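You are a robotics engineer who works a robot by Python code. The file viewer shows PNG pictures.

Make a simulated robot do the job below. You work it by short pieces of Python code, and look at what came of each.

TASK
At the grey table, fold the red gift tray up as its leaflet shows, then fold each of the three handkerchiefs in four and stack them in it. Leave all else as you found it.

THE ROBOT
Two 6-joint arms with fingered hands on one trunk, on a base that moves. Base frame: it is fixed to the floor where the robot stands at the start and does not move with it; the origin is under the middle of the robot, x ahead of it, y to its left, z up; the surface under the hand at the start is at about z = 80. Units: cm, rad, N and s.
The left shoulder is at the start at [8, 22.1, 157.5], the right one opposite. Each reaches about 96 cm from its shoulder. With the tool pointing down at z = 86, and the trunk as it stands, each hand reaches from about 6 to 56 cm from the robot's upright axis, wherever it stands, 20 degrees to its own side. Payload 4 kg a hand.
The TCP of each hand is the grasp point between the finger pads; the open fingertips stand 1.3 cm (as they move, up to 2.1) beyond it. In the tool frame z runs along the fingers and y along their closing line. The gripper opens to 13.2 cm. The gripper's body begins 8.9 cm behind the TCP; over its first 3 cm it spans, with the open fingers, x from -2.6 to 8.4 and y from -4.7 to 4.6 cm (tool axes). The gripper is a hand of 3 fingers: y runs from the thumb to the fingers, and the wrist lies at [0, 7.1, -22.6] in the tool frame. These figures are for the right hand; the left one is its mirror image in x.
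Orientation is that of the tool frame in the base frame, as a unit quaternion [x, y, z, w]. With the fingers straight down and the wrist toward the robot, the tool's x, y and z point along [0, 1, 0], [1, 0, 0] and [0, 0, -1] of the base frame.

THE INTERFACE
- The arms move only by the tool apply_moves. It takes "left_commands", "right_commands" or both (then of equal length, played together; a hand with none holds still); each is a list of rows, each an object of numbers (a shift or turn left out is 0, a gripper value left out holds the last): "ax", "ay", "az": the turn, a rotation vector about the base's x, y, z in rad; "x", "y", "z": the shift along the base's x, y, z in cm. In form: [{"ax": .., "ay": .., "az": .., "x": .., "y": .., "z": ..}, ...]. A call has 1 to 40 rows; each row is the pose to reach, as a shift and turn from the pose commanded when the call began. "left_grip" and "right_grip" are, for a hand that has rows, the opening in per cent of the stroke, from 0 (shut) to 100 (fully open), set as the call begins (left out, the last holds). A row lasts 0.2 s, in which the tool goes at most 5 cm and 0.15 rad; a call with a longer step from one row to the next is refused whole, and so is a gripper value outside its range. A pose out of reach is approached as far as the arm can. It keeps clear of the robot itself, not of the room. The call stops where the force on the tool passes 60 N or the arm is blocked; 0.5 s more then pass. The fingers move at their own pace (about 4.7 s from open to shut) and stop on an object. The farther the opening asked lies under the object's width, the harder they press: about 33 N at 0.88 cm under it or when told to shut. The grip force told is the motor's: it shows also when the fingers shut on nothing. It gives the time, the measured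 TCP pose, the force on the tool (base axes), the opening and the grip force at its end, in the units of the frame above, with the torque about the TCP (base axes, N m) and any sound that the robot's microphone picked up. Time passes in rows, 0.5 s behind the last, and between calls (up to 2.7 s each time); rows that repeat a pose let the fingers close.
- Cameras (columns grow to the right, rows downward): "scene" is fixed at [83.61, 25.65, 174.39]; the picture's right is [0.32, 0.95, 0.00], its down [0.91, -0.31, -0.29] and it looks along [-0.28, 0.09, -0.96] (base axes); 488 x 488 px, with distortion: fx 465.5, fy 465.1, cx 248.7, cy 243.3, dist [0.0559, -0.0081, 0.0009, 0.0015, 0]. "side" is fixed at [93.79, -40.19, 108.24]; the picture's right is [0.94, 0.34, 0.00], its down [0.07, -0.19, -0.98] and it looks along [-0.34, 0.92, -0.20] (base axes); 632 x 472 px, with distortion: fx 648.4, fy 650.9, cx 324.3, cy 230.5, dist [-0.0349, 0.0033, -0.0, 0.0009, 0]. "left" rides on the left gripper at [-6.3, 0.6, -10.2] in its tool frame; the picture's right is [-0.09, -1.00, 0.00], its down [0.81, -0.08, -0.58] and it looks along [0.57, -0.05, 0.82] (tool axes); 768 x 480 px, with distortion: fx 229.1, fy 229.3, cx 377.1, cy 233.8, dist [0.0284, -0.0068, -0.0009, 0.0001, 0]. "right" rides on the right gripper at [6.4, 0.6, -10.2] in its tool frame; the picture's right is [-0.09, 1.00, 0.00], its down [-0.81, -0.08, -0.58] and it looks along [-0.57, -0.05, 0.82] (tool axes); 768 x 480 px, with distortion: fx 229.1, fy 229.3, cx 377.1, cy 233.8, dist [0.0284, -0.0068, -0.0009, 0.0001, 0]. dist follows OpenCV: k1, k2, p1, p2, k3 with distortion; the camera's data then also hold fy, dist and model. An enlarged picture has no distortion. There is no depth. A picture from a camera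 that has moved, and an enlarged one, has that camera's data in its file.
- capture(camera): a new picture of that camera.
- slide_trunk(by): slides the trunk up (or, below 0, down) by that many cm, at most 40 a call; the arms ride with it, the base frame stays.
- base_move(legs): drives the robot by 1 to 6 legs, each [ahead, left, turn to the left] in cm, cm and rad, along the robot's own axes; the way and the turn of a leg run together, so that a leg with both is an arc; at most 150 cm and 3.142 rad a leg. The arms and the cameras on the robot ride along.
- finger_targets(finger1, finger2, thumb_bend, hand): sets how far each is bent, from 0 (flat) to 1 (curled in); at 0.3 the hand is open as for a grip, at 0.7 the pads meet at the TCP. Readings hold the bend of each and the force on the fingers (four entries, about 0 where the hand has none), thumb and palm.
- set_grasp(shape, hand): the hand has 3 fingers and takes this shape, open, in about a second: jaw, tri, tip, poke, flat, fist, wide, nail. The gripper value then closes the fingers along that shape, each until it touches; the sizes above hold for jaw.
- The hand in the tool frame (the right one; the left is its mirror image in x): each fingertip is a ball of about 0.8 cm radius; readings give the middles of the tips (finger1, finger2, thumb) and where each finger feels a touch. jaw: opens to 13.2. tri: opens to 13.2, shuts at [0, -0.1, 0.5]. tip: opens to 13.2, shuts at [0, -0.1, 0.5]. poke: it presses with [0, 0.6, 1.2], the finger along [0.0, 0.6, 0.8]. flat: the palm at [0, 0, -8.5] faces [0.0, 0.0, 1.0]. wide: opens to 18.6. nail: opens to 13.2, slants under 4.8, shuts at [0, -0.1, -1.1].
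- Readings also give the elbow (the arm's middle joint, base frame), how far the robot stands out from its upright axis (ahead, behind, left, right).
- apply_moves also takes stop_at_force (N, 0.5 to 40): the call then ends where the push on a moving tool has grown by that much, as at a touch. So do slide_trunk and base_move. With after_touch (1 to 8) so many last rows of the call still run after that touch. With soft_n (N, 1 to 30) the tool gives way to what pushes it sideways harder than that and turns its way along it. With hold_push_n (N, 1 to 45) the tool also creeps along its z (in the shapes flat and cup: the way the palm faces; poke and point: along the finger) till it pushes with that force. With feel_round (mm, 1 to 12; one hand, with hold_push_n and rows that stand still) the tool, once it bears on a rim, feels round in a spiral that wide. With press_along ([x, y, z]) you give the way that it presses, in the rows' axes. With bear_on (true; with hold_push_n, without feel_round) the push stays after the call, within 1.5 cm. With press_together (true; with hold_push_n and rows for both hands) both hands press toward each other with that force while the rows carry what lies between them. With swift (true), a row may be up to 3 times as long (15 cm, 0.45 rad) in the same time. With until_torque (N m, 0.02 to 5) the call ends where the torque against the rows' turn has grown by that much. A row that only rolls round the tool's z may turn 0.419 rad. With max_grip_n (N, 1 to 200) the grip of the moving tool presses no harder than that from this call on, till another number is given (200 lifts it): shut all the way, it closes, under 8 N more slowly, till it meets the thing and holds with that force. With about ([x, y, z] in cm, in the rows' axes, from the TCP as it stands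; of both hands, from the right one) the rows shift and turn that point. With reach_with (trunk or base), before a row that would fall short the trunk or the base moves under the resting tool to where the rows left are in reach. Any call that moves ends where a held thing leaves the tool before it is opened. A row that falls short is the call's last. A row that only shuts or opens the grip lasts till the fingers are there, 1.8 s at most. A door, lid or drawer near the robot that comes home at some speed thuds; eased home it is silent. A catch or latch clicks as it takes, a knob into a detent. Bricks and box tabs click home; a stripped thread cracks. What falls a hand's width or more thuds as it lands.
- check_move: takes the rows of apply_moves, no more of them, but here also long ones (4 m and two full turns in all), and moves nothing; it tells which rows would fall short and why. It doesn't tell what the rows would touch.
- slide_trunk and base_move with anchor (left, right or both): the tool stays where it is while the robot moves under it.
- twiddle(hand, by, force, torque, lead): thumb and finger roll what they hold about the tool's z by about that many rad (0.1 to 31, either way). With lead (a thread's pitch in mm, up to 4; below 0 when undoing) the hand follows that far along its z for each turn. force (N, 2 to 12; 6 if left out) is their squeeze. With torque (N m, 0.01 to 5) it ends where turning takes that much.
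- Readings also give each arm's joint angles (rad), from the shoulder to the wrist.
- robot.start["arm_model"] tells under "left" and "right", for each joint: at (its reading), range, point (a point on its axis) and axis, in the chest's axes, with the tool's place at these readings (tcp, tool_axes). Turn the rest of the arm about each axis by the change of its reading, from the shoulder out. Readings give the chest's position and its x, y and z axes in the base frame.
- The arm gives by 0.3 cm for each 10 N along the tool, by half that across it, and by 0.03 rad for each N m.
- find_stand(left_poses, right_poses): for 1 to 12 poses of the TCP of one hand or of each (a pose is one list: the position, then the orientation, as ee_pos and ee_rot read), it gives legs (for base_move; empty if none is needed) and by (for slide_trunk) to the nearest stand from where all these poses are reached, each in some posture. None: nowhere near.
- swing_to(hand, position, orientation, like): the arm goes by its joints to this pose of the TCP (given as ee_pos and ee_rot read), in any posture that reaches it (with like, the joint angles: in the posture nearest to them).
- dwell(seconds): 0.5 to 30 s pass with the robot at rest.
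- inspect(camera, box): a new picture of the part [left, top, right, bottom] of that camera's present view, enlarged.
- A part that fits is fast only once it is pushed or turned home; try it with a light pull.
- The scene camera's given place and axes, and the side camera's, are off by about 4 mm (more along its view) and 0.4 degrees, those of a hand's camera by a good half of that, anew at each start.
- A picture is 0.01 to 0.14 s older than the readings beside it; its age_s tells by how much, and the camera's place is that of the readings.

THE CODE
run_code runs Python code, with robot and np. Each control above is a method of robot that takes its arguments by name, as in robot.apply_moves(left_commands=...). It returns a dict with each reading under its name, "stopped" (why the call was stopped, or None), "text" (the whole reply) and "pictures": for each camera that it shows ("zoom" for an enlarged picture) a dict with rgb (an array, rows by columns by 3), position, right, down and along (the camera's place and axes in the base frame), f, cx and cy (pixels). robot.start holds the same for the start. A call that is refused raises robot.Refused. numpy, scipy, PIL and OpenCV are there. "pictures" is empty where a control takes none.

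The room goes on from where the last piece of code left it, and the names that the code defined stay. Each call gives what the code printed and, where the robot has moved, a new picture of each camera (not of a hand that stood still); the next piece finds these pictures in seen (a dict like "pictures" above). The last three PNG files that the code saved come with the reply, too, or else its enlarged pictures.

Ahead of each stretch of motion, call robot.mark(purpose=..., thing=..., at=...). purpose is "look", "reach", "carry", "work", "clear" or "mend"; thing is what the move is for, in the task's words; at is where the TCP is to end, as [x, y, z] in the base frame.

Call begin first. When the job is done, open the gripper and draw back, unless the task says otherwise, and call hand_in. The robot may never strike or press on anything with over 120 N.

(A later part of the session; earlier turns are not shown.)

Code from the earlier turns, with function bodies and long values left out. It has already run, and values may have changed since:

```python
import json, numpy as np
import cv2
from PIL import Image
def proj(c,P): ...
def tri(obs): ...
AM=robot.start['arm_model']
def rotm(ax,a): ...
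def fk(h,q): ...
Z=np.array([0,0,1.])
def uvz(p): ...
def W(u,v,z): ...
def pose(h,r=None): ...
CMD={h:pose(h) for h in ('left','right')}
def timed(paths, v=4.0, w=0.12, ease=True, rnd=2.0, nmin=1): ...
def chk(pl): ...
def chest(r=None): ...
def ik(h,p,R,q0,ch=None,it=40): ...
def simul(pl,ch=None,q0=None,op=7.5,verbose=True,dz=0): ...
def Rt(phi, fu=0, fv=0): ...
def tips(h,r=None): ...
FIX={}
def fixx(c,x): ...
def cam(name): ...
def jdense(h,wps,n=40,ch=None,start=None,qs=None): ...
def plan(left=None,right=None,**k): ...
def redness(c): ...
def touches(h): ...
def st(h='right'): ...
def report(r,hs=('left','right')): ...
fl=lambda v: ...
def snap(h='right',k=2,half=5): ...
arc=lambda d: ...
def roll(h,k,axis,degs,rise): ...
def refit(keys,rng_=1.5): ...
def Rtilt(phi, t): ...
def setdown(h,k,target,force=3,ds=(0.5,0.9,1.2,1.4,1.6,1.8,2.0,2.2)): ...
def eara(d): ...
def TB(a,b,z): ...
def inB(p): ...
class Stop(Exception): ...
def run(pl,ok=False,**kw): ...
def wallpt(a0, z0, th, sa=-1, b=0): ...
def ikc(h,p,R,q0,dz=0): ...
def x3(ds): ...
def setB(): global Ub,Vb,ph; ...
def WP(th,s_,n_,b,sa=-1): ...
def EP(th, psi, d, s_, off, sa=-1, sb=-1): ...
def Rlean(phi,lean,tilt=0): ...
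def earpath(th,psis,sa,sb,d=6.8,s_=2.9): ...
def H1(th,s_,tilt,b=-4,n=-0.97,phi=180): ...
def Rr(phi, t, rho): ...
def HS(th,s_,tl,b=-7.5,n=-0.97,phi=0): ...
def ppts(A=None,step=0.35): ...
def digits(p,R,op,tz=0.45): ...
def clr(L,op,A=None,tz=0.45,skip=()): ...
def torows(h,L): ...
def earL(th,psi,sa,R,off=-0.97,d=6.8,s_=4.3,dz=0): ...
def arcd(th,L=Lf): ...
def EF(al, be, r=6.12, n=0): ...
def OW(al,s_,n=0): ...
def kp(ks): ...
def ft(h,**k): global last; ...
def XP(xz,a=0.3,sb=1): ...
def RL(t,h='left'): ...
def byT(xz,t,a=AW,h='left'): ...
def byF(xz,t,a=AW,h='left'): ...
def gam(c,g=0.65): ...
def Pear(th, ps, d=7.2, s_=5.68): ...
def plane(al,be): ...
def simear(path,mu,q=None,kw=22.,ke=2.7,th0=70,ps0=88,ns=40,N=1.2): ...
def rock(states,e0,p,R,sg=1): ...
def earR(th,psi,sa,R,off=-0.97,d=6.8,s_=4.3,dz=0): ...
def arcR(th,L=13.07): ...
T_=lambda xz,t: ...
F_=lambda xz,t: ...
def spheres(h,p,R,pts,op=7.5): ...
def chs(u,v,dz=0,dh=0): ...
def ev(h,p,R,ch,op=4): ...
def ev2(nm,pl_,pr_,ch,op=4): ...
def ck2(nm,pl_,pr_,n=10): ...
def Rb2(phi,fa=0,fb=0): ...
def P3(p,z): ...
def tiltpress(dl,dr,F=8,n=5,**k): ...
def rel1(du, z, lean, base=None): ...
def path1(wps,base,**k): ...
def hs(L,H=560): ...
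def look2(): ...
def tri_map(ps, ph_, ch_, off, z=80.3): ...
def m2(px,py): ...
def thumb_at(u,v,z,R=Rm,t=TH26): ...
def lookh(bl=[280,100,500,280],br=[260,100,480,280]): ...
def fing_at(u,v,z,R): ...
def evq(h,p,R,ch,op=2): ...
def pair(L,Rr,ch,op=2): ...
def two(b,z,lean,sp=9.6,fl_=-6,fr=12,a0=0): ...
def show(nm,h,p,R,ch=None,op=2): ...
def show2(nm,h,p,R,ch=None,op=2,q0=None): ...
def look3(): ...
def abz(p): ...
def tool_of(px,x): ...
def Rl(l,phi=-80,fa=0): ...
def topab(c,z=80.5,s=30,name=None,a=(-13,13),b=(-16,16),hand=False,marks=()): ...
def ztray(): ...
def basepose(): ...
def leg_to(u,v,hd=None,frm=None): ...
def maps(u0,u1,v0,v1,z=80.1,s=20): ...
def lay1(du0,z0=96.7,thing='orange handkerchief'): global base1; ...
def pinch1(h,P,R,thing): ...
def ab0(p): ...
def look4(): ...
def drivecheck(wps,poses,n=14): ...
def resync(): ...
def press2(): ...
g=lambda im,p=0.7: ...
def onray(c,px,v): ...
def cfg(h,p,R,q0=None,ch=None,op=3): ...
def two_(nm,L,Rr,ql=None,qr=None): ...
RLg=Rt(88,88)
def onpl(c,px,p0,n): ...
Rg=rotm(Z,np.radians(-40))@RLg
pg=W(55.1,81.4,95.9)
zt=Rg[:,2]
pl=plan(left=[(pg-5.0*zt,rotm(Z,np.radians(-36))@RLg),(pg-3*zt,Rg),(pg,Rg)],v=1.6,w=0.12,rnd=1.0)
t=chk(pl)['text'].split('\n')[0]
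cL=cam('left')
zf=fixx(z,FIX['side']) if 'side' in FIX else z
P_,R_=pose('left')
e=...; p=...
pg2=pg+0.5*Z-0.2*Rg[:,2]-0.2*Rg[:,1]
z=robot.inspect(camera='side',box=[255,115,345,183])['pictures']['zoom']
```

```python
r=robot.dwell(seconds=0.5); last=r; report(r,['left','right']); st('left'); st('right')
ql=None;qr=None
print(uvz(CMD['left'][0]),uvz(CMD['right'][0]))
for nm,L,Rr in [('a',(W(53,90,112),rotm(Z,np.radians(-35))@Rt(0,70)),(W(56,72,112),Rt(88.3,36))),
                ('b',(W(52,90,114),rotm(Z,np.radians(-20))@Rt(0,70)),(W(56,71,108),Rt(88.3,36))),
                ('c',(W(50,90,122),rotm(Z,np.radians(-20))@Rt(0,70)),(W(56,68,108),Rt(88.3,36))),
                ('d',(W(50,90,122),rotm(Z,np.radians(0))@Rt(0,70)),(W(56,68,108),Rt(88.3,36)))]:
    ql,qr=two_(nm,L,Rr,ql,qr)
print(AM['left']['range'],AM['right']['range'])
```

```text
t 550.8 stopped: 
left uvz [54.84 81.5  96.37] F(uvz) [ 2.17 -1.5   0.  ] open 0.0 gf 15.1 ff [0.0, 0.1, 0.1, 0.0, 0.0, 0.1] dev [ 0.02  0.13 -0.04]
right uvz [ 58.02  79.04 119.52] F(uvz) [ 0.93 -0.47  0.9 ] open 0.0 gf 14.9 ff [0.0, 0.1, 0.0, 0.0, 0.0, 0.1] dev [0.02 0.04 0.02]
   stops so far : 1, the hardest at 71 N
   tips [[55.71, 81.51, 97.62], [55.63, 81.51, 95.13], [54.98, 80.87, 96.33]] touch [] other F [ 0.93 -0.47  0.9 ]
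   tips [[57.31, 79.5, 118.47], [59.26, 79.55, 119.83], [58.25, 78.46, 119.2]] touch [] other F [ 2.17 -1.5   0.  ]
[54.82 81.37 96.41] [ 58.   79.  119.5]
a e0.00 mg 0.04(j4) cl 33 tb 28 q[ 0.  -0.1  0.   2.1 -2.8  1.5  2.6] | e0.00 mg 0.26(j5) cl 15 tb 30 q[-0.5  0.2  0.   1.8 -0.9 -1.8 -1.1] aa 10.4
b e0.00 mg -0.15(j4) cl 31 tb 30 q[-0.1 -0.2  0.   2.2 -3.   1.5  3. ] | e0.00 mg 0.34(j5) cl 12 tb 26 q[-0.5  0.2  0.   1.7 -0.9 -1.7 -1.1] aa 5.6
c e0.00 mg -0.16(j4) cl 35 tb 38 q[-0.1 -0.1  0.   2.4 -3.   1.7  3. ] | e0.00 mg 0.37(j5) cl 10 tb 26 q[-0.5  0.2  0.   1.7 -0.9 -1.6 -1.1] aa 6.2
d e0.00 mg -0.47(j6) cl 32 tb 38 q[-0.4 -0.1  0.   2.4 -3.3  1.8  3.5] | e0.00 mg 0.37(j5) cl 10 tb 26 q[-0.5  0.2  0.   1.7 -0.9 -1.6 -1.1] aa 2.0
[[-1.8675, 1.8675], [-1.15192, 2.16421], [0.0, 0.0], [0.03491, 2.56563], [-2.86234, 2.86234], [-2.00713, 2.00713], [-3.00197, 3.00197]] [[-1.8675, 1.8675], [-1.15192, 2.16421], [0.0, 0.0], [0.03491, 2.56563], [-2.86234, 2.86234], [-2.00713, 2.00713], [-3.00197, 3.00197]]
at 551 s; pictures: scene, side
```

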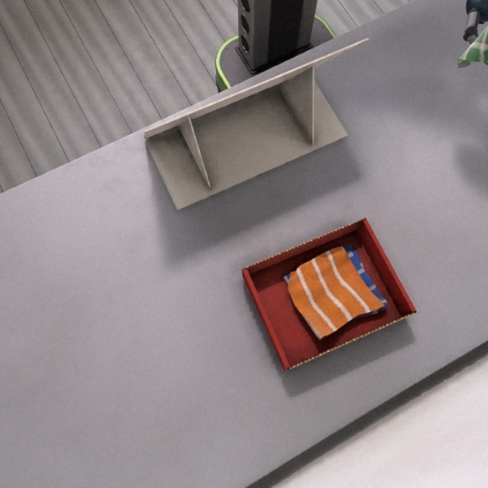

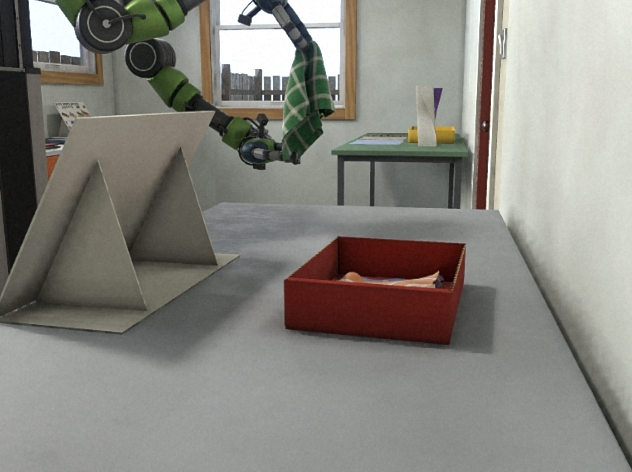

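```python
def wpath(h,pts_,R1,q1,n=120,start=None,qs=None,pw=1.0):
    # TCP follows the polyline pts_, wrist joints go linearly to those of the end pose in branch q1
    ch=chest(); p0,R0=start or CMD[h]
    qa=ik(h,p0,R0,last[h+'_joint angles'] if qs is None else qs,ch)[0]; qb=ik(h,pts_[-1],R1,q1,ch)[0]
    PL=np.array([p0]+list(pts_)); s=np.linspace(0,1,len(PL)); q=qa.copy(); P=[];Rs=[];Q=[]
    for t in np.linspace(0,1,n+1):
        p=np.array([np.interp(t,s,PL[:,k]) for k in range(3)]); q[4:]=qa[4:]+(qb[4:]-qa[4:])*t**pw
        pt=ch[1].T@(p-ch[0])
        for k in range(30):
            pp,RR,pts,axs=fk(h,q); e=pt-pp
            if np.linalg.norm(e)<1e-3: break
            J=np.array([np.cross(axs[i],pp-pts[i]) for i in (0,1,3)]).T
            dq=J.T@np.linalg.solve(J@J.T+1.0*np.eye(3),e); q[[0,1,3]]+=dq*min(1,0.2/np.abs(dq).max())
        P.append(p);Rs.append(ch[1]@RR);Q.append(q.copy())
    Rs[0]=R0;Rs[-1]=R1
    return np.array(P),np.array(Rs),np.array(Q)
RL1=rotm(Z,np.radians(-15))@Rt(0,65)
Pl,Rsl,Ql=wpath('left',[W(53.5,88,103),W(52,92,114)],RL1,[-0.3,-0.1,0,2.1,0,-1.6,0.2])
for i in range(0,121,10): print(i,uvz(Pl[i]).round(1),'z',uvz(Rsl[i][:,2]).round(2),'-x',uvz(-Rsl[i][:,0]).round(2),Ql[i].round(2))
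```

```text
0 [54.8 81.4 96.4] z [ 0.78 -0.63 -0.04] -x [ 0.03 -0.02  1.  ] [ 0.03  0.17  0.    0.85 -1.49  1.39  2.61]
10 [54.6 82.5 97.5] z [ 0.89 -0.46  0.08] -x [-0.16 -0.12  0.98] [-0.03  0.05  0.    0.99 -1.36  1.14  2.39]
20 [54.4 83.6 98.6] z [ 0.94 -0.3   0.17] -x [-0.26 -0.27  0.93] [-0.1  -0.03  0.    1.09 -1.23  0.89  2.16]
30 [54.2 84.7 99.7] z [ 0.95 -0.18  0.24] -x [-0.29 -0.45  0.84] [-0.18 -0.09  0.    1.17 -1.1   0.64  1.94]
40 [ 53.9  85.8 100.8] z [ 0.96 -0.09  0.27] -x [-0.26 -0.63  0.73] [-0.25 -0.13  0.    1.27 -0.97  0.39  1.71]
50 [ 53.7  86.9 101.9] z [ 0.96 -0.02  0.27] -x [-0.18 -0.77  0.61] [-0.31 -0.17  0.    1.37 -0.84  0.14  1.49]
60 [ 53.5  88.  103. ] z [0.97 0.03 0.24] -x [-0.09 -0.88  0.47] [-0.35 -0.21  0.    1.49 -0.71 -0.11  1.27]
70 [ 53.2  88.7 104.8] z [0.98 0.05 0.18] -x [-0.01 -0.94  0.34] [-0.39 -0.24  0.    1.63 -0.58 -0.36  1.04]
80 [ 53.   89.3 106.7] z [1.   0.05 0.08] -x [ 0.03 -0.98  0.22] [-0.39 -0.26  0.    1.77 -0.45 -0.61  0.82]
90 [ 52.7  90.  108.5] z [ 1.    0.03 -0.04] -x [ 0.03 -0.99  0.12] [-0.37 -0.27  0.    1.91 -0.32 -0.86  0.59]
100 [ 52.5  90.7 110.3] z [ 0.99 -0.02 -0.17] -x [-0.01 -1.    0.05] [-0.31 -0.25  0.    2.04 -0.19 -1.11  0.37]
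110 [ 52.2  91.3 112.2] z [ 0.95 -0.11 -0.3 ] -x [-0.11 -0.99  0.03] [-0.22 -0.21  0.    2.13 -0.06 -1.36  0.15]
120 [ 52.  92. 114.] z [ 0.88 -0.23 -0.41] -x [-0.24 -0.97  0.03] [-0.11 -0.14  0.    2.19  0.07 -1.61 -0.08]
at 551 s; pictures: none, as the robot has not moved
```

```python
Pr,Rsr=jdense('right',[(W(57,76,117),Rt(75,38)),(W(55,72.5,113),Rt(50,42))],n=60)
pl=timed({'left':(Pl,Rsl),'right':(Pr,Rsr)},v=2.5,w=0.11,rnd=2.0)
print([round(float(np.linalg.norm(a[0]-b[0])),1) for a,b in zip(pl['left'],pl['right'])])
o=simul(pl,op=1); t=chk(pl)['text']; print(t)
```

```text
[23.2, 22.8, 22.4, 21.9, 21.5, 21.0, 20.6, 20.2, 19.9, 19.5, 19.3, 19.0, 18.9, 18.7, 18.2, 17.7, 17.4, 17.3, 17.4, 17.7, 18.2, 18.8, 19.4, 19.8]
left n 24 ikerr 0.000 margin 0.38 (j3 row 23) stand 23.4 (row 14) wall 46.4 q [-0.11 -0.14  0.    2.19  0.07 -1.61 -0.08]
right n 24 ikerr 0.000 margin -0.01 (j5 row 23) stand 14.4 (row 23) wall 43.0 q [-0.51  0.26  0.    1.82 -0.65 -2.01 -0.53]
arm-arm 4.7 (row 20)
every row is in reach
left fingertips at the last pose, as now bent (base frame): [[35.8, 98.5, 114.3], [35.9, 100.9, 114.1], [35.3, 99.7, 113.4]]
right fingertips at the last pose, as now bent (base frame): [[41.1, 82.1, 112.2], [42.7, 80.9, 113.5], [41.5, 80.5, 112.5]]
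at 554 s; pictures: scene, side
```

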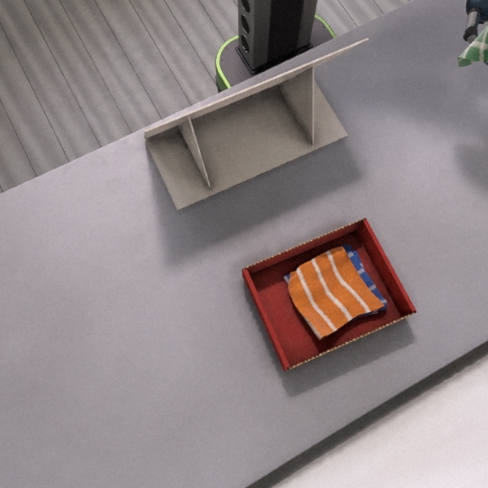

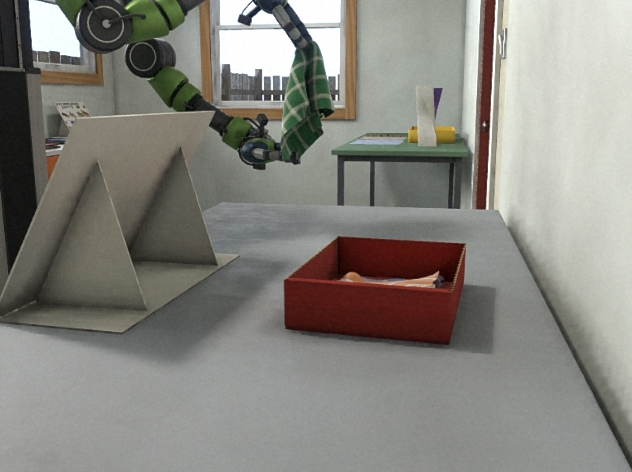

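```python
Pr,Rsr=jdense('right',[(W(57,75.5,117),Rt(72,44)),(W(55,72.0,113),Rt(50,54))],n=60)
pl=timed({'left':(Pl,Rsl),'right':(Pr,Rsr)},v=2.5,w=0.11,rnd=2.0)
print([round(float(np.linalg.norm(a[0]-b[0])),1) for a,b in zip(pl['left'],pl['right'])])
o=simul(pl,op=1); t=chk(pl)['text'].split('\n')[0]; print(t); assert t.startswith('every') and o['dm']>3
robot.mark(purpose='mend',thing='green handkerchief',at=pl['left'][-1][0].tolist())
r=run(pl); print(last['left_joint angles'],last['right_joint angles'])
```

```text
[23.2, 22.8, 22.4, 21.9, 21.5, 21.1, 20.7, 20.3, 20.0, 19.7, 19.4, 19.3, 19.1, 19.0, 18.6, 18.1, 17.8, 17.8, 17.9, 18.2, 18.7, 19.3, 19.9, 20.2]
left n 24 ikerr 0.000 margin 0.38 (j3 row 23) stand 23.4 (row 14) wall 46.4 q [-0.11 -0.14  0.    2.19  0.07 -1.61 -0.08]
right n 24 ikerr 0.000 margin 0.10 (j5 row 9) stand 13.4 (row 23) wall 43.0 q [-0.55  0.14  0.    1.88 -0.7  -1.82 -0.39]
arm-arm 4.1 (row 19)
every row is in reach
t 562.3 stopped: 
left uvz [ 52.05  92.07 114.  ] F(uvz) [ 0.78 -0.75  0.  ] open 0.0 gf 15.1 ff [0.0, 0.0, 0.0, 0.1, 0.0, 0.0] dev [0.05 0.07 0.  ]
right uvz [ 55.04  71.97 113.04] F(uvz) [ 0.32 -1.07  2.3 ] open 0.0 gf 15.0 ff [0.0, 0.1, 0.1, 0.1, 0.0, 0.0] dev [ 0.04 -0.03  0.04]
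   stops so far : 1, the hardest at 71 N
[-0.105, -0.141, 0.0, 2.187, 0.079, -1.592, -0.084] [-0.543, 0.134, 0.0, 1.887, -0.7, -1.812, -0.394]
at 562 s; pictures: scene, right, left, side
```

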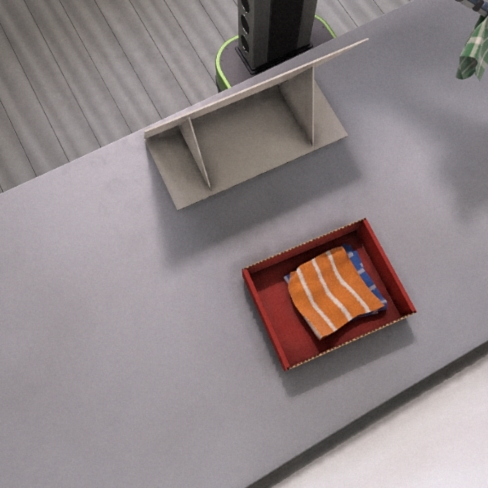

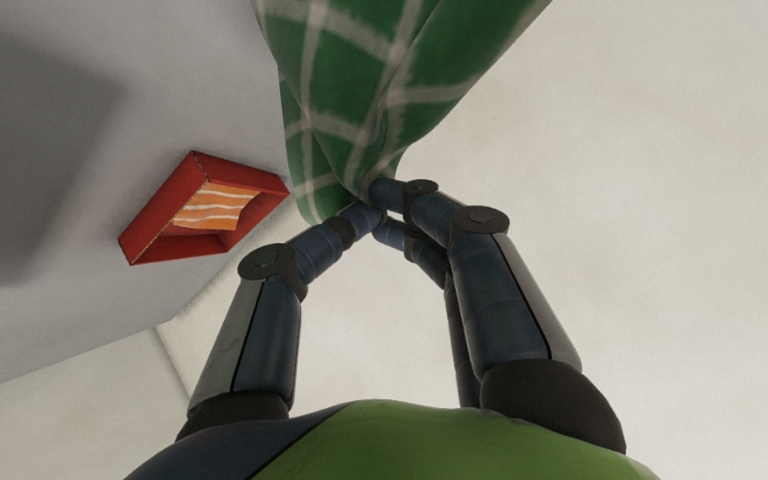

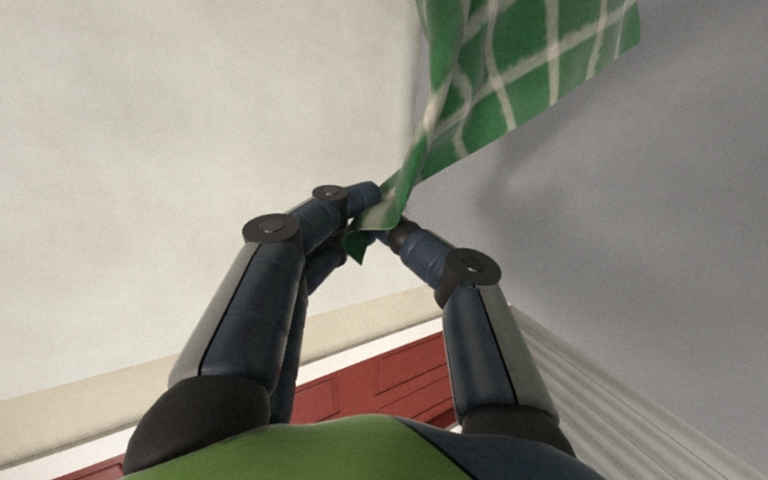

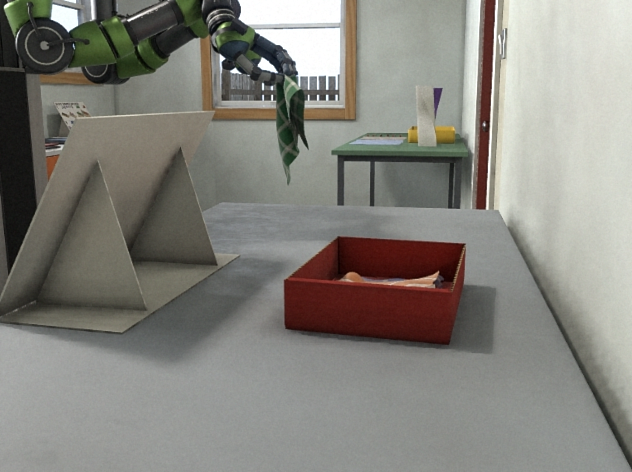

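```python
def Ry(yaw,phi,fu): return rotm(Z,np.radians(yaw))@Rt(phi,fu)
print(chest()[0])
for nm,L,Rr in [('a',(W(53,90,121),Ry(-15,0,66)),(W(47,71,109),Ry(25,0,65))),
                ('b',(W(53,90,121),Ry(-15,0,66)),(W(47,72,109),Ry(15,-20,70))),
                ('c',(W(53,90,121),Ry(-15,0,66)),(W(45,74,106),Ry(15,-40,75))),
                ('d',(W(53,90,121),Ry(-15,0,66)),(W(44,80,97),Ry(15,-90,88))),
                ('e',(W(53,90,121),Ry(-15,0,66)),(W(50,86,96),Ry(30,-90,88))),
                ('f',(W(53,90,121),Ry(-15,0,66)),(W(50,86,96),Ry(30,-90,60))),
                ('g',(W(53,90,121),Ry(-15,0,66)),(W(50,86,96),Ry(0,-90,60))),
                ('h',(W(53,90,121),Ry(-15,0,66)),(W(50,86,96),Ry(60,-90,50))),
                ]:
    two_(nm,L,Rr)
```

```text
[-17.69  77.35 154.61]
a e0.00 mg 0.20(j5) cl 34 tb 37 q[-0.2 -0.   0.   2.3  0.1 -1.8 -0. ] | e0.00 mg 0.44(j3) cl 12 tb 25 q[-0.3 -0.2  0.   2.1  0.1 -1.4 -0.2] aa 14.8
b e0.00 mg 0.20(j5) cl 34 tb 37 q[-0.2 -0.   0.   2.3  0.1 -1.8 -0. ] | e0.00 mg 0.46(j3) cl 13 tb 25 q[-0.3 -0.3  0.   2.1  0.2 -1.3  0.2] aa 11.8
c e0.00 mg 0.20(j5) cl 34 tb 37 q[-0.2 -0.   0.   2.3  0.1 -1.8 -0. ] | e0.00 mg 0.56(j3) cl 13 tb 23 q[-0.4 -0.4  0.   2.   0.4 -0.9  0.3] aa 13.3
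d e0.00 mg 0.20(j5) cl 34 tb 37 q[-0.2 -0.   0.   2.3  0.1 -1.8 -0. ] | e0.00 mg 0.59(j4) cl 14 tb 13 q[-0.5 -0.2  0.   1.3  2.3 -0.6 -0.8] aa 20.8
e e0.00 mg 0.20(j5) cl 34 tb 37 q[-0.2 -0.   0.   2.3  0.1 -1.8 -0. ] | e0.00 mg 0.91(j4) cl 9 tb 12 q[-0.4  0.   0.   1.   2.  -0.9 -0.6] aa 17.0
f e0.00 mg 0.20(j5) cl 34 tb 37 q[-0.2 -0.   0.   2.3  0.1 -1.8 -0. ] | e0.00 mg 1.12(j5) cl 12 tb 14 q[-0.4 -0.   0.   1.4  1.2 -0.9  0.4] aa 11.3
g e0.00 mg 0.20(j5) cl 34 tb 37 q[-0.2 -0.   0.   2.3  0.1 -1.8 -0. ] | e0.00 mg 1.11(j1) cl 22 tb 14 q[-0.7 -0.   0.   1.4  0.3 -0.3  1.6] aa 10.0
h e0.00 mg 0.20(j5) cl 34 tb 37 q[-0.2 -0.   0.   2.3  0.1 -1.8 -0. ] | e0.00 mg 0.45(j5) cl 7 tb 14 q[-0.3  0.2  0.   1.2  1.  -1.6  0.3] aa 10.1
at 562 s; pictures: none, as the robot has not moved
```

```python
pl=plan(left=[(W(52.3,91.5,115.5),Ry(-15,0,65)),(W(53,90,121),Ry(-15,0,66))],right=[(W(50,69,113),Ry(5,25,56)),(W(45,73,106),Ry(15,-40,75))],v=2.2,w=0.11)
pl={h:[CMD[h]]*4+pl[h] for h in pl}
o=simul(pl,op=3); t=chk(pl)['text'].split('\n')[0]; print(t); assert t.startswith('every') and o['dm']>3 and o['right'][1][:,3].min()>4
robot.mark(purpose='mend',thing='green handkerchief',at=pl['right'][-1][0].tolist())
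r=run(pl,right_grip=32)
```

```text
left n 20 ikerr 0.000 margin 0.20 (j5 row 19) stand 32.4 (row 0) wall 47.3 q [-0.16 -0.01  0.    2.28  0.05 -1.8  -0.02]
right n 20 ikerr 0.000 margin 0.17 (j5 row 6) stand 10.9 (row 8) wall 45.2 q [-0.32 -0.37  0.    2.01  0.48 -0.95  0.27]
arm-arm 8.0 (row 0)
every row is in reach
t 568.4 stopped: 
left uvz [ 53.05  90.06 120.99] F(uvz) [ 0.76 -0.85 -0.2 ] open 0.0 gf 14.5 ff [0.0, 0.0, 0.1, 0.0, 0.1, 0.0] dev [ 0.05  0.06 -0.01]
right uvz [ 45.05  72.92 106.04] F(uvz) [ 0.87 -1.37  3.  ] open 4.35 gf 0.1 ff [0.1, 0.0, 0.0, 0.0, 0.0, 0.1] dev [ 0.05 -0.08  0.04]
   stops so far : 1, the hardest at 71 N
at 568 s; pictures: scene, right, left, side
```

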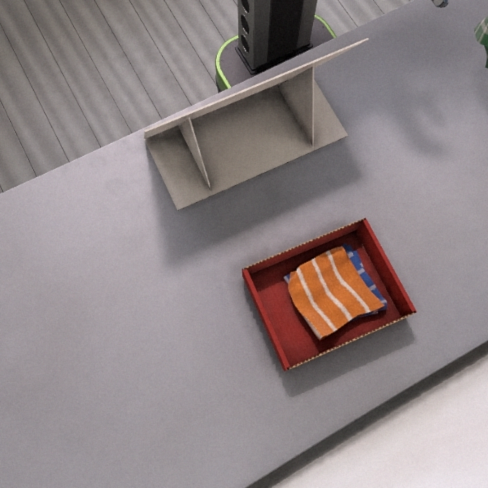

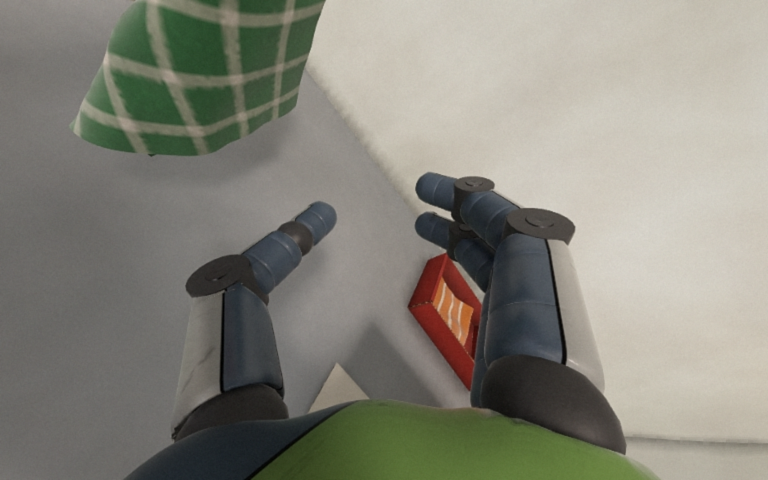

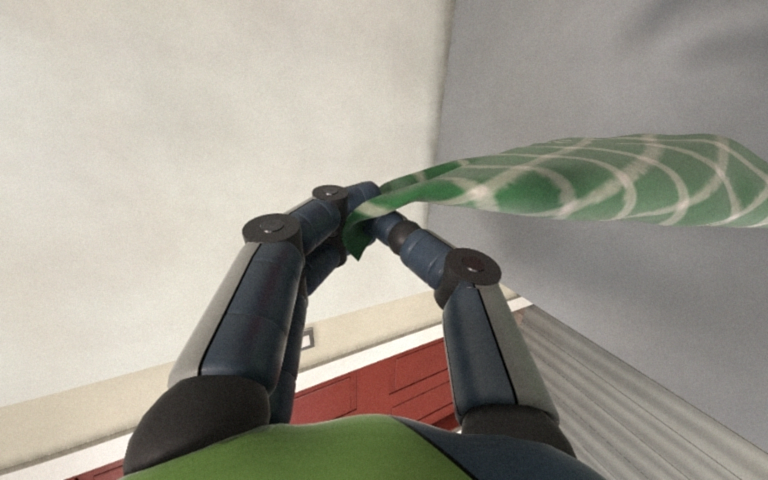

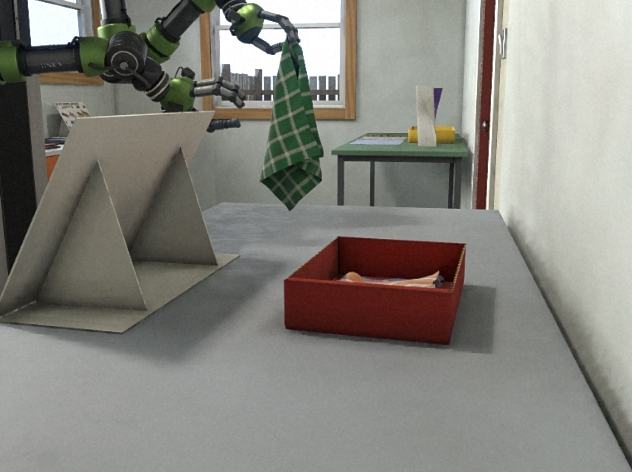

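```python
zs=fixx(robot.inspect(camera='side',box=[230,120,360,217])['pictures']['zoom'],FIX['side']); Image.fromarray(cv2.resize(g(zs['rgb']),None,fx=2,fy=2,interpolation=cv2.INTER_CUBIC)).save('b.png')
zr=robot.inspect(camera='right',box=[40,0,340,187])['pictures']['zoom']; Image.fromarray(g(zr['rgb'])).save('a.png')
cR=cam('right'); cS=cam('side'); cL=cam('left')
zl=robot.inspect(camera='left',box=[568,110,768,235])['pictures']['zoom']; Image.fromarray(g(zl['rgb'])).save('c.png')
```

```text
at 568 s; pictures: b.png, a.png, c.png
```

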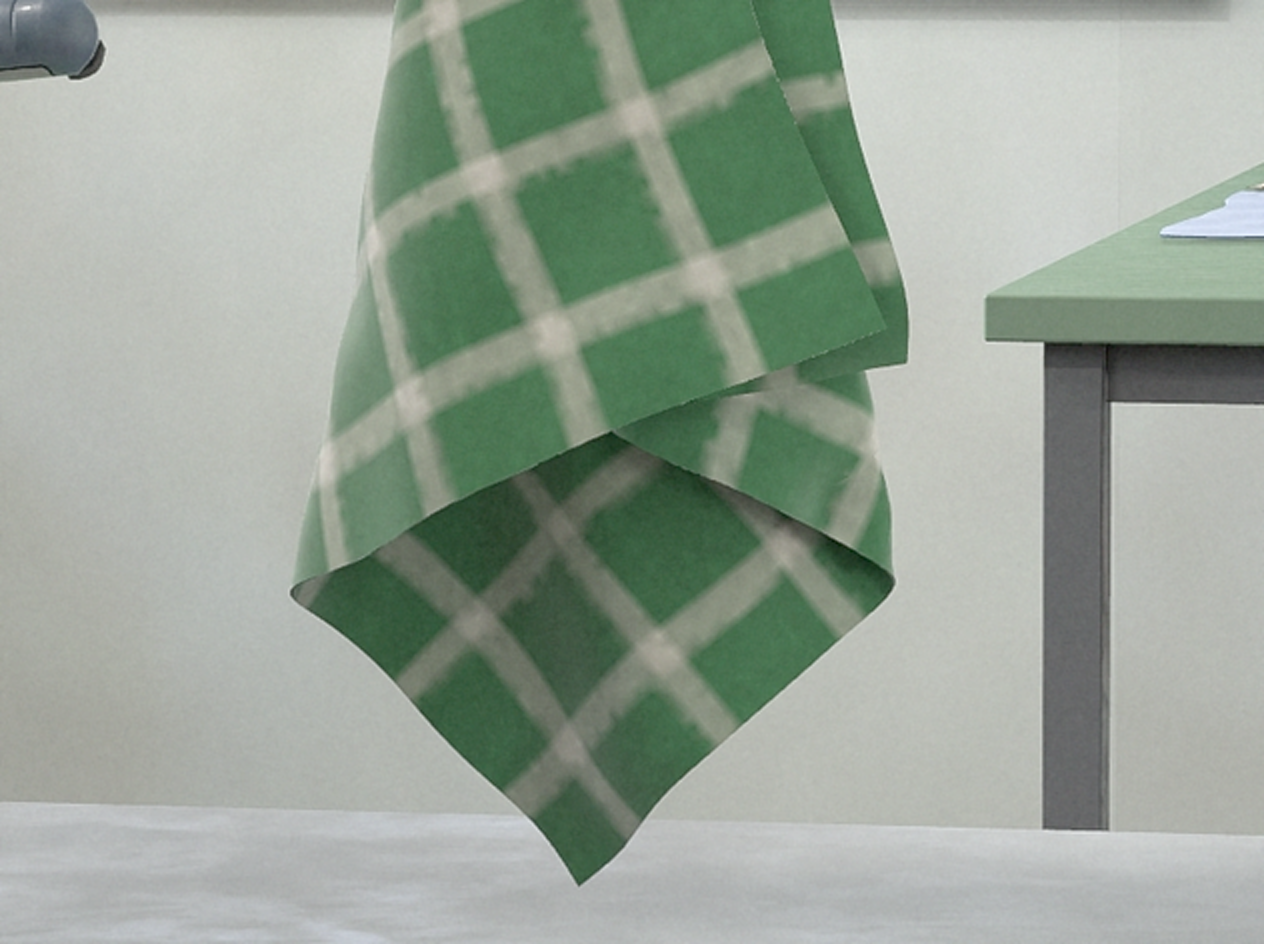

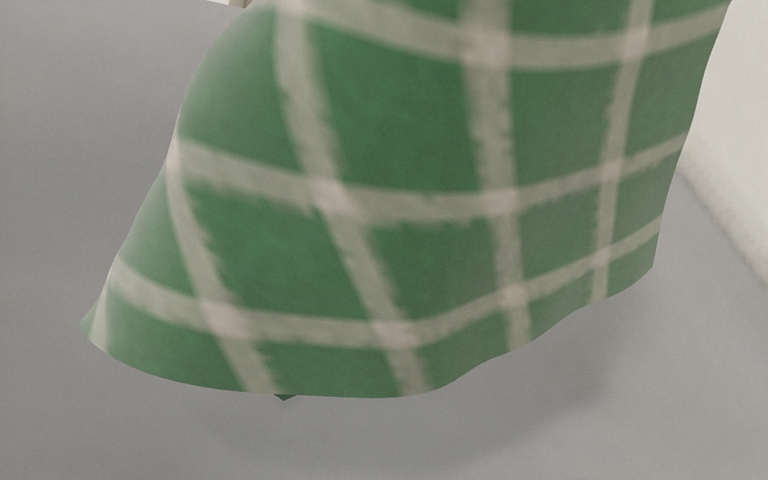

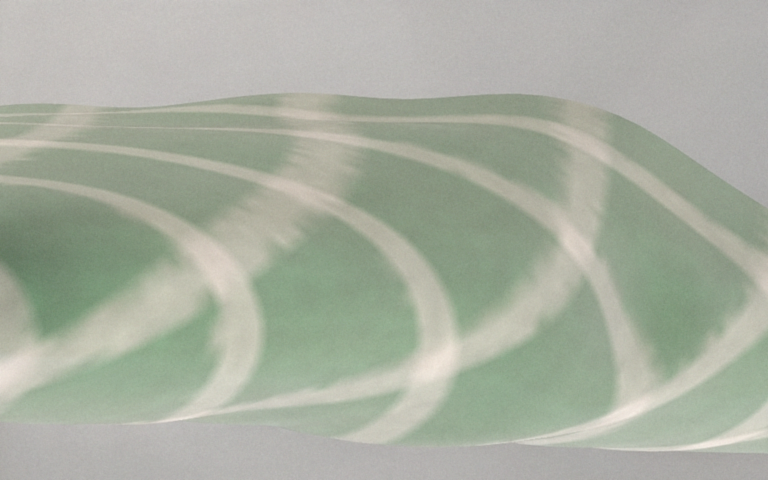

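```python
for nm,a,b in [('C2',(886,328),(654,267)),('x1',(708,275),(600,262)),('x2',(555,335),(513,297)),('x3',(412,397),(393,335)),('x4',(640,117),(613,170)),('x5',(487,175),(503,200)),('C1',(580,885),(283,401))]:
    p,e=tri([(zs,np.array(a)/2),(zr,b)]); print(nm,uvz(p).round(1),np.round(e,2))
zc=fixx(robot.inspect(camera='scene',box=[418,5,488,75])['pictures']['zoom'],FIX['scene']); Image.fromarray(cv2.resize(g(zc['rgb']),None,fx=1.5,fy=1.5,interpolation=cv2.INTER_CUBIC)).save('c.png')
zs2=fixx(robot.inspect(camera='side',box=[230,0,390,120])['pictures']['zoom'],FIX['side']); Image.fromarray(cv2.resize(g(zs2['rgb']),None,fx=2,fy=2,interpolation=cv2.INTER_CUBIC)).save('b.png')
zl=robot.inspect(camera='left',box=[320,110,560,290])['pictures']['zoom']; Image.fromarray(g(zl['rgb'])).save('a.png')
```

```text
C2 [60.7 85.8 96.7] [0.06 0.06]
x1 [56.5 85.7 97.8] [0.2 0.2]
x2 [52.9 85.7 96.5] [0.11 0.11]
x3 [49.4 86.2 94.9] [0.14 0.14]
x4 [ 55.   86.1 101.4] [0.07 0.07]
x5 [ 51.3  86.2 100.1] [0.07 0.07]
C1 [52.  91.6 82.7] [0.04 0.04]
at 568 s; pictures: c.png, b.png, a.png
```

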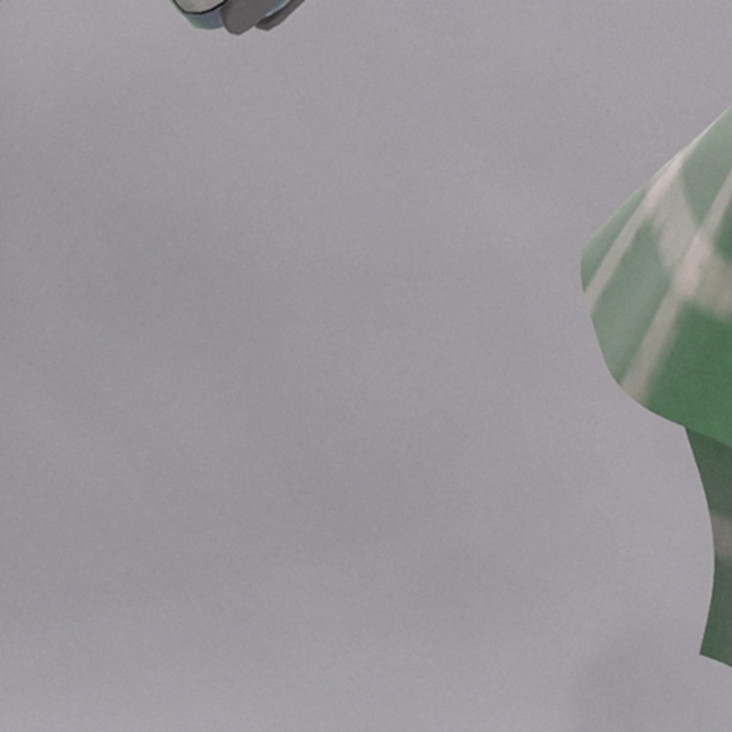

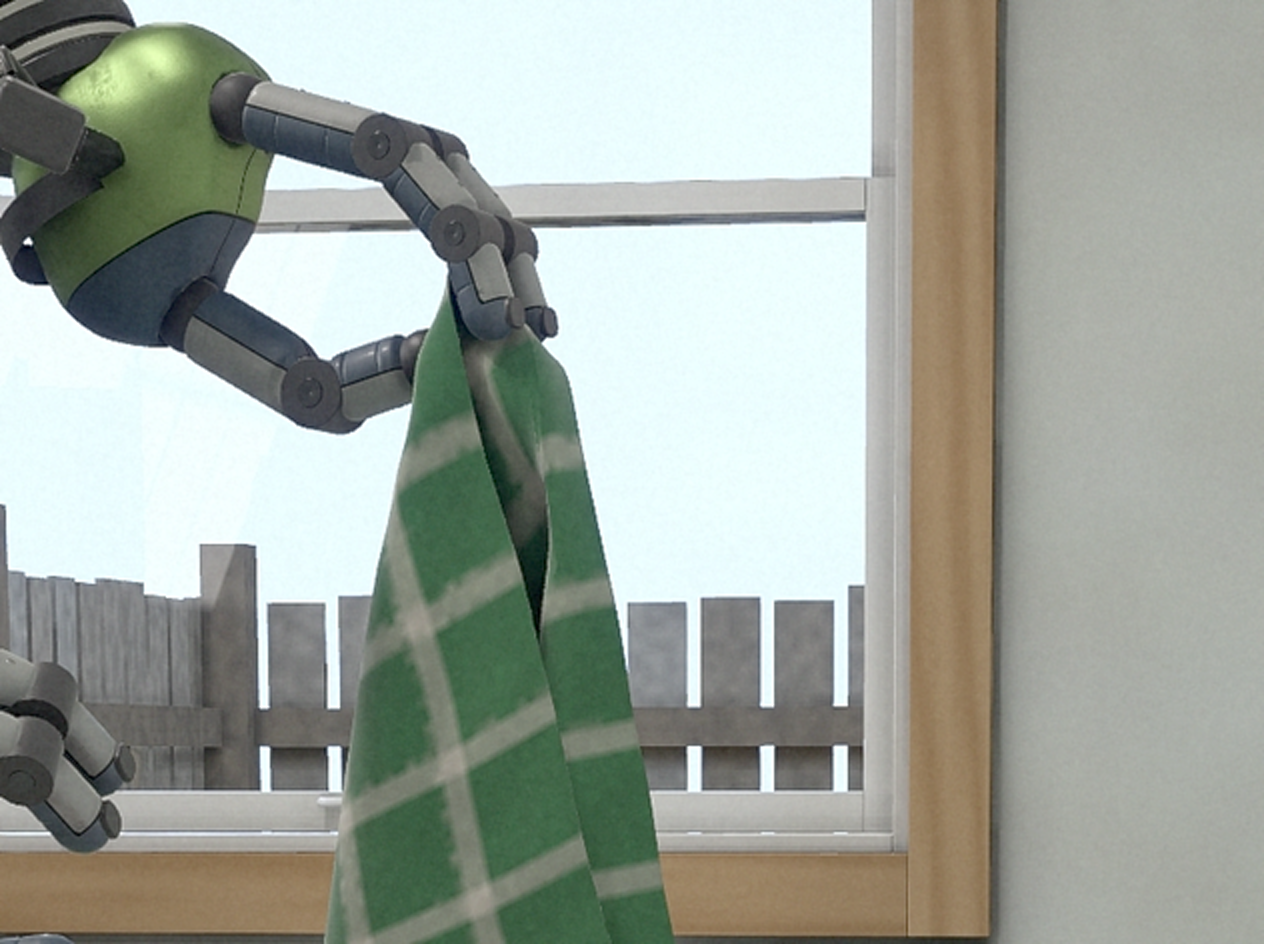

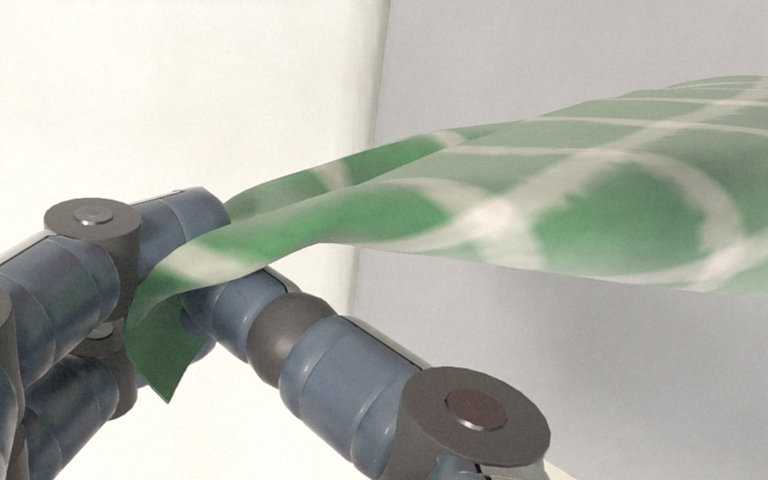

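```python
off=W(5.0,-4.2,-23.1)
for th in (-60,-75,-90):
  for pLq in ((50,96,121),(44,94,121)):
    for fuL in (66,50):
      for fr in (45,65):
        pL=W(*pLq); pR=pL+rotm(Z,np.radians(th))@off
        two_('th%d %s fuL%d fr%d'%(th,pLq,fuL,fr),(pL,Ry(-15+th,0,fuL)),(pR,Ry(180+th,-90,fr)),None,np.array([-0.3,0.2,0,1.2,1.0,-1.6,0.3]))
```

```text
th-60 (50, 96, 121) fuL66 fr45 e0.00 mg -0.15(j5) cl 41 tb 37 q[ 0.3  0.3  0.   1.9  0.6 -2.2 -1.2] | e0.11 mg -0.14(j3) cl 20 tb 16 q[-0.4  1.1  0.  -0.1  0.4 -1.8 -0.6] aa 9.3
th-60 (50, 96, 121) fuL66 fr65 e0.00 mg -0.15(j5) cl 41 tb 37 q[ 0.3  0.3  0.   1.9  0.6 -2.2 -1.2] | e0.24 mg -0.17(j5) cl 15 tb 16 q[-0.3  0.7  0.   0.5  0.7 -2.2 -0.6] aa 13.4
th-60 (50, 96, 121) fuL50 fr45 e0.00 mg -0.30(j5) cl 40 tb 36 q[ 0.2  0.3  0.   2.   0.3 -2.3 -1.3] | e0.11 mg -0.14(j3) cl 20 tb 16 q[-0.4  1.1  0.  -0.1  0.4 -1.8 -0.6] aa 10.1
th-60 (50, 96, 121) fuL50 fr65 e0.00 mg -0.30(j5) cl 40 tb 36 q[ 0.2  0.3  0.   2.   0.3 -2.3 -1.3] | e0.24 mg -0.17(j5) cl 15 tb 16 q[-0.3  0.7  0.   0.5  0.7 -2.2 -0.6] aa 14.3
th-60 (44, 94, 121) fuL66 fr45 e0.00 mg -0.19(j5) cl 39 tb 37 q[ 0.3  0.1  0.   2.1  0.6 -2.2 -1.2] | e0.00 mg -0.12(j5) cl 17 tb 16 q[-0.4  0.6  0.   0.7  0.5 -2.1 -0.4] aa 9.3
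th-60 (44, 94, 121) fuL66 fr65 e0.00 mg -0.19(j5) cl 39 tb 37 q[ 0.3  0.1  0.   2.1  0.6 -2.2 -1.2] | e0.10 mg -0.11(j3) cl 12 tb 16 q[-0.3  0.9  0.  -0.1  0.6 -1.9 -0.9] aa 13.4
th-60 (44, 94, 121) fuL50 fr45 e0.00 mg -0.36(j5) cl 38 tb 38 q[ 0.2  0.2  0.   2.2  0.3 -2.4 -1.2] | e0.00 mg -0.12(j5) cl 17 tb 16 q[-0.4  0.6  0.   0.7  0.5 -2.1 -0.4] aa 10.1
th-60 (44, 94, 121) fuL50 fr65 e0.00 mg -0.36(j5) cl 38 tb 38 q[ 0.2  0.2  0.   2.2  0.3 -2.4 -1.2] | e0.10 mg -0.11(j3) cl 12 tb 16 q[-0.3  0.9  0.  -0.1  0.6 -1.9 -0.9] aa 14.3
th-75 (50, 96, 121) fuL66 fr45 e0.00 mg -0.21(j5) cl 41 tb 36 q[ 0.3  0.4  0.   1.8  0.6 -2.2 -1.5] | e0.00 mg 0.05(j5) cl 17 tb 16 q[-0.4  0.7  0.   0.5  0.7 -2.  -0.2] aa 9.3
th-75 (50, 96, 121) fuL66 fr65 e0.00 mg -0.21(j5) cl 41 tb 36 q[ 0.3  0.4  0.   1.8  0.6 -2.2 -1.5] | e0.08 mg -0.15(j3) cl 12 tb 16 q[-0.3  0.9  0.  -0.1  0.8 -1.8 -0.7] aa 13.4
th-75 (50, 96, 121) fuL50 fr45 e0.00 mg -0.30(j5) cl 40 tb 36 q[ 0.2  0.4  0.   1.9  0.3 -2.3 -1.6] | e0.00 mg 0.05(j5) cl 17 tb 16 q[-0.4  0.7  0.   0.5  0.7 -2.  -0.2] aa 10.1
th-75 (50, 96, 121) fuL50 fr65 e0.00 mg -0.30(j5) cl 40 tb 36 q[ 0.2  0.4  0.   1.9  0.3 -2.3 -1.6] | e0.08 mg -0.15(j3) cl 12 tb 16 q[-0.3  0.9  0.  -0.1  0.8 -1.8 -0.7] aa 14.3
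th-75 (44, 94, 121) fuL66 fr45 e0.00 mg -0.27(j5) cl 39 tb 36 q[ 0.3  0.2  0.   2.   0.6 -2.3 -1.4] | e0.00 mg -0.10(j5) cl 14 tb 16 q[-0.4  0.4  0.   1.   0.8 -2.1 -0.1] aa 9.3
th-75 (44, 94, 121) fuL66 fr65 e0.00 mg -0.27(j5) cl 39 tb 36 q[ 0.3  0.2  0.   2.   0.6 -2.3 -1.4] | e0.00 mg -0.04(j5) cl 8 tb 16 q[-0.3  0.5  0.   0.7  0.9 -2.1 -0.4] aa 13.4
th-75 (44, 94, 121) fuL50 fr45 e0.00 mg -0.37(j5) cl 38 tb 37 q[ 0.2  0.3  0.   2.1  0.3 -2.4 -1.5] | e0.00 mg -0.10(j5) cl 14 tb 16 q[-0.4  0.4  0.   1.   0.8 -2.1 -0.1] aa 10.1
th-75 (44, 94, 121) fuL50 fr65 e0.00 mg -0.37(j5) cl 38 tb 37 q[ 0.2  0.3  0.   2.1  0.3 -2.4 -1.5] | e0.00 mg -0.04(j5) cl 8 tb 16 q[-0.3  0.5  0.   0.7  0.9 -2.1 -0.4] aa 14.3
th-90 (50, 96, 121) fuL66 fr45 e0.00 mg -0.26(j5) cl 41 tb 37 q[ 0.3  0.5  0.   1.6  0.5 -2.3 -1.7] | e0.00 mg 0.10(j5) cl 14 tb 16 q[-0.4  0.4  0.   1.   0.9 -1.9  0.1] aa 9.3
th-90 (50, 96, 121) fuL66 fr65 e0.00 mg -0.26(j5) cl 41 tb 37 q[ 0.3  0.5  0.   1.6  0.5 -2.3 -1.7] | e0.00 mg 0.16(j5) cl 9 tb 16 q[-0.3  0.5  0.   0.7  1.1 -1.8 -0.3] aa 13.4
th-90 (50, 96, 121) fuL50 fr45 e0.00 mg -0.30(j5) cl 40 tb 38 q[ 0.2  0.5  0.   1.8  0.2 -2.3 -1.8] | e0.00 mg 0.10(j5) cl 14 tb 16 q[-0.4  0.4  0.   1.   0.9 -1.9  0.1] aa 10.1
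th-90 (50, 96, 121) fuL50 fr65 e0.00 mg -0.30(j5) cl 40 tb 38 q[ 0.2  0.5  0.   1.8  0.2 -2.3 -1.8] | e0.00 mg 0.16(j5) cl 9 tb 16 q[-0.3  0.5  0.   0.7  1.1 -1.8 -0.3] aa 14.3
th-90 (44, 94, 121) fuL66 fr45 e0.00 mg -0.33(j5) cl 39 tb 36 q[ 0.3  0.3  0.   1.8  0.6 -2.3 -1.7] | e0.00 mg 0.05(j5) cl 13 tb 16 q[-0.4  0.2  0.   1.3  0.9 -2.   0.2] aa 9.3
th-90 (44, 94, 121) fuL66 fr65 e0.00 mg -0.33(j5) cl 39 tb 36 q[ 0.3  0.3  0.   1.8  0.6 -2.3 -1.7] | e0.00 mg 0.09(j5) cl 7 tb 16 q[-0.3  0.2  0.   1.1  1.1 -1.9 -0.1] aa 13.4
th-90 (44, 94, 121) fuL50 fr45 e0.00 mg -0.38(j5) cl 38 tb 36 q[ 0.2  0.3  0.   2.   0.2 -2.4 -1.8] | e0.00 mg 0.05(j5) cl 13 tb 16 q[-0.4  0.2  0.   1.3  0.9 -2.   0.2] aa 10.1
th-90 (44, 94, 121) fuL50 fr65 e0.00 mg -0.38(j5) cl 38 tb 36 q[ 0.2  0.3  0.   2.   0.2 -2.4 -1.8] | e0.00 mg 0.09(j5) cl 7 tb 16 q[-0.3  0.2  0.   1.1  1.1 -1.9 -0.1] aa 14.3
at 568 s; pictures: none, as the robot has not moved
```

```python
print([k for k in last.keys() if 'left' not in k and 'right' not in k]); 
for k in last:
    if 'trunk' in k or 'lift' in k: print(k,last[k])
print([l for l in robot.start['text'].split('\n') if 'trunk' in l.lower()])
def Rroll(yaw,roll,fu):  # roll about tool z from the phi=0 pose
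    return Ry(yaw,0,fu)@rotm(Z,np.radians(-roll))
print(np.allclose(Rroll(0,-30,60),Ry(0,-30,60),atol=1e-6))
for dz in (0,10,20):
  ch=chest(); ch=(ch[0]+dz*Z,ch[1])
  for th in (-75,-90):
    pL=W(48,95,121); pR=pL+rotm(Z,np.radians(th))@off
    s=''
    for phL,fuL in ((0,66),(0,85),(-30,66),(-30,80),(-60,70)):
        a=cfg('left',pL,Ry(-15+th,phL,fuL),None,ch); s+=' L(%d,%d) e%.2f mg%.2f j%d'%(phL,fuL,a['e'],a['mg'],a['j'])
    for fr in (30,45,65):
        a=cfg('right',pR,Ry(180+th,-90,fr),np.array([-0.3,0.2,0,1.2,1.0,-1.6,0.3]),ch); s+=' | R%d e%.2f mg%.2f j%d'%(fr,a['e'],a['mg'],a['j'])
    print(dz,th,s)
```

```text
['stopped', 'text', 't', 'robot x, y, heading', 'stands out', 'chest position', 'chest axes', 'stops so far', 'pictures']
trunk travel left (down, up) [-80.3, 3.7]
['trunk travel left (down, up): [-82.8, 1.2]']
False
0 -75  L(0,66) e0.00 mg-0.23 j5 L(0,85) e0.00 mg-0.11 j5 L(-30,66) e0.00 mg0.07 j5 L(-30,80) e0.00 mg0.16 j5 L(-60,70) e0.00 mg0.39 j5 | R30 e0.00 mg-0.08 j5 | R45 e0.00 mg-0.03 j5 | R65 e0.04 mg-0.09 j3
0 -90  L(0,66) e0.00 mg-0.28 j5 L(0,85) e0.00 mg-0.22 j5 L(-30,66) e0.00 mg-0.01 j5 L(-30,80) e0.00 mg0.04 j5 L(-60,70) e0.00 mg0.26 j5 | R30 e0.00 mg0.01 j5 | R45 e0.00 mg0.07 j5 | R65 e0.00 mg0.13 j5
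10 -75  L(0,66) e0.00 mg0.00 j5 L(0,85) e0.00 mg0.08 j5 L(-30,66) e0.00 mg0.30 j5 L(-30,80) e0.00 mg0.35 j5 L(-60,70) e0.00 mg0.48 j6 | R30 e0.05 mg0.22 j5 | R45 e0.11 mg0.19 j5 | R65 e0.23 mg0.10 j5
10 -90  L(0,66) e0.00 mg-0.05 j5 L(0,85) e0.00 mg-0.02 j5 L(-30,66) e0.00 mg0.21 j5 L(-30,80) e0.00 mg0.22 j5 L(-60,70) e0.00 mg0.31 j6 | R30 e0.00 mg0.32 j5 | R45 e0.00 mg0.38 j5 | R65 e0.11 mg-0.07 j3
20 -75  L(0,66) e0.00 mg0.26 j5 L(0,85) e0.00 mg0.30 j5 L(-30,66) e0.00 mg0.54 j5 L(-30,80) e0.00 mg0.55 j5 L(-60,70) e0.00 mg0.24 j6 | R30 e0.26 mg0.33 j5 | R45 e0.33 mg0.29 j5 | R65 e0.47 mg0.17 j5
20 -90  L(0,66) e0.00 mg0.21 j5 L(0,85) e0.00 mg0.25 j5 L(-30,66) e0.00 mg0.44 j5 L(-30,80) e0.00 mg0.43 j5 L(-60,70) e0.00 mg0.07 j6 | R30 e0.17 mg0.47 j3 | R45 e0.21 mg0.46 j5 | R65 e0.34 mg0.37 j5
at 568 s; pictures: none, as the robot has not moved
```

```python
pl=plan(left=[(W(52.5,91.5,121.3),Ry(-60,-30,70)),(W(52,93,121.5),Ry(-102,-48,72))],
        right=[(W(45.5,74,105.5),Ry(48,-68,66)),(W(47.5,78,104.5),Ry(82,-90,55))],v=2.2,w=0.10)
o=simul(pl,op=3); t=chk(pl)['text'].split('\n')[0]; print(t); assert t.startswith('every') and o['dm']>3 and o['right'][1][:,3].min()>4 and min(o[h][1][:,1].min() for h in pl)>0.02
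robot.mark(purpose='mend',thing='green handkerchief',at=pl['right'][-1][0].tolist())
r=run(pl)
```

```text
left n 22 ikerr 0.000 margin 0.22 (j5 row 0) stand 34.0 (row 0) wall 44.3 q [ 0.3   0.35  0.    1.68  0.86 -1.75 -2.24]
right n 22 ikerr 0.000 margin -0.12 (j5 row 21) stand 6.3 (row 18) wall 46.7 q [-0.07  0.29  0.    1.33  1.03 -2.13  0.13]
arm-arm 13.8 (row 0)
right hand would fall short: row 20, 21, 22 (row 20: joint 5 at its end (1 is at the shoulder); short by 0.5 cm and 0.087 rad; no clear posture reaches the last pose from here; it does with the base 0.0 cm ahead and -10.0 to the left; it does with the tool turned by [0.192, -0.105, -0.14] rad about the base axes; with reach_with the robot looks for a place from which the rows are in reach)
Traceback (most recent call last):
  File "code255", line 4, in <module>
    o=simul(pl,op=3); t=chk(pl)['text'].split('\n')[0]; print(t); assert t.startswith('every') and o['dm']>3 and o['right'][1][:,3].min()>4 and min(o[h][1][:,1].min() for h in pl)>0.02
                                                                         ^^^^^^^^^^^^^^^^^^^^^^^^^^^^^^^^^^^^^^^^^^^^^^^^^^^^^^^^^^^^^^^^^^^^^^^^^^^^^^^^^^^^^^^^^^^^^^^^^^^^^^^^^^^^^^^
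AssertionError
at 568 s; pictures: scene, side
```

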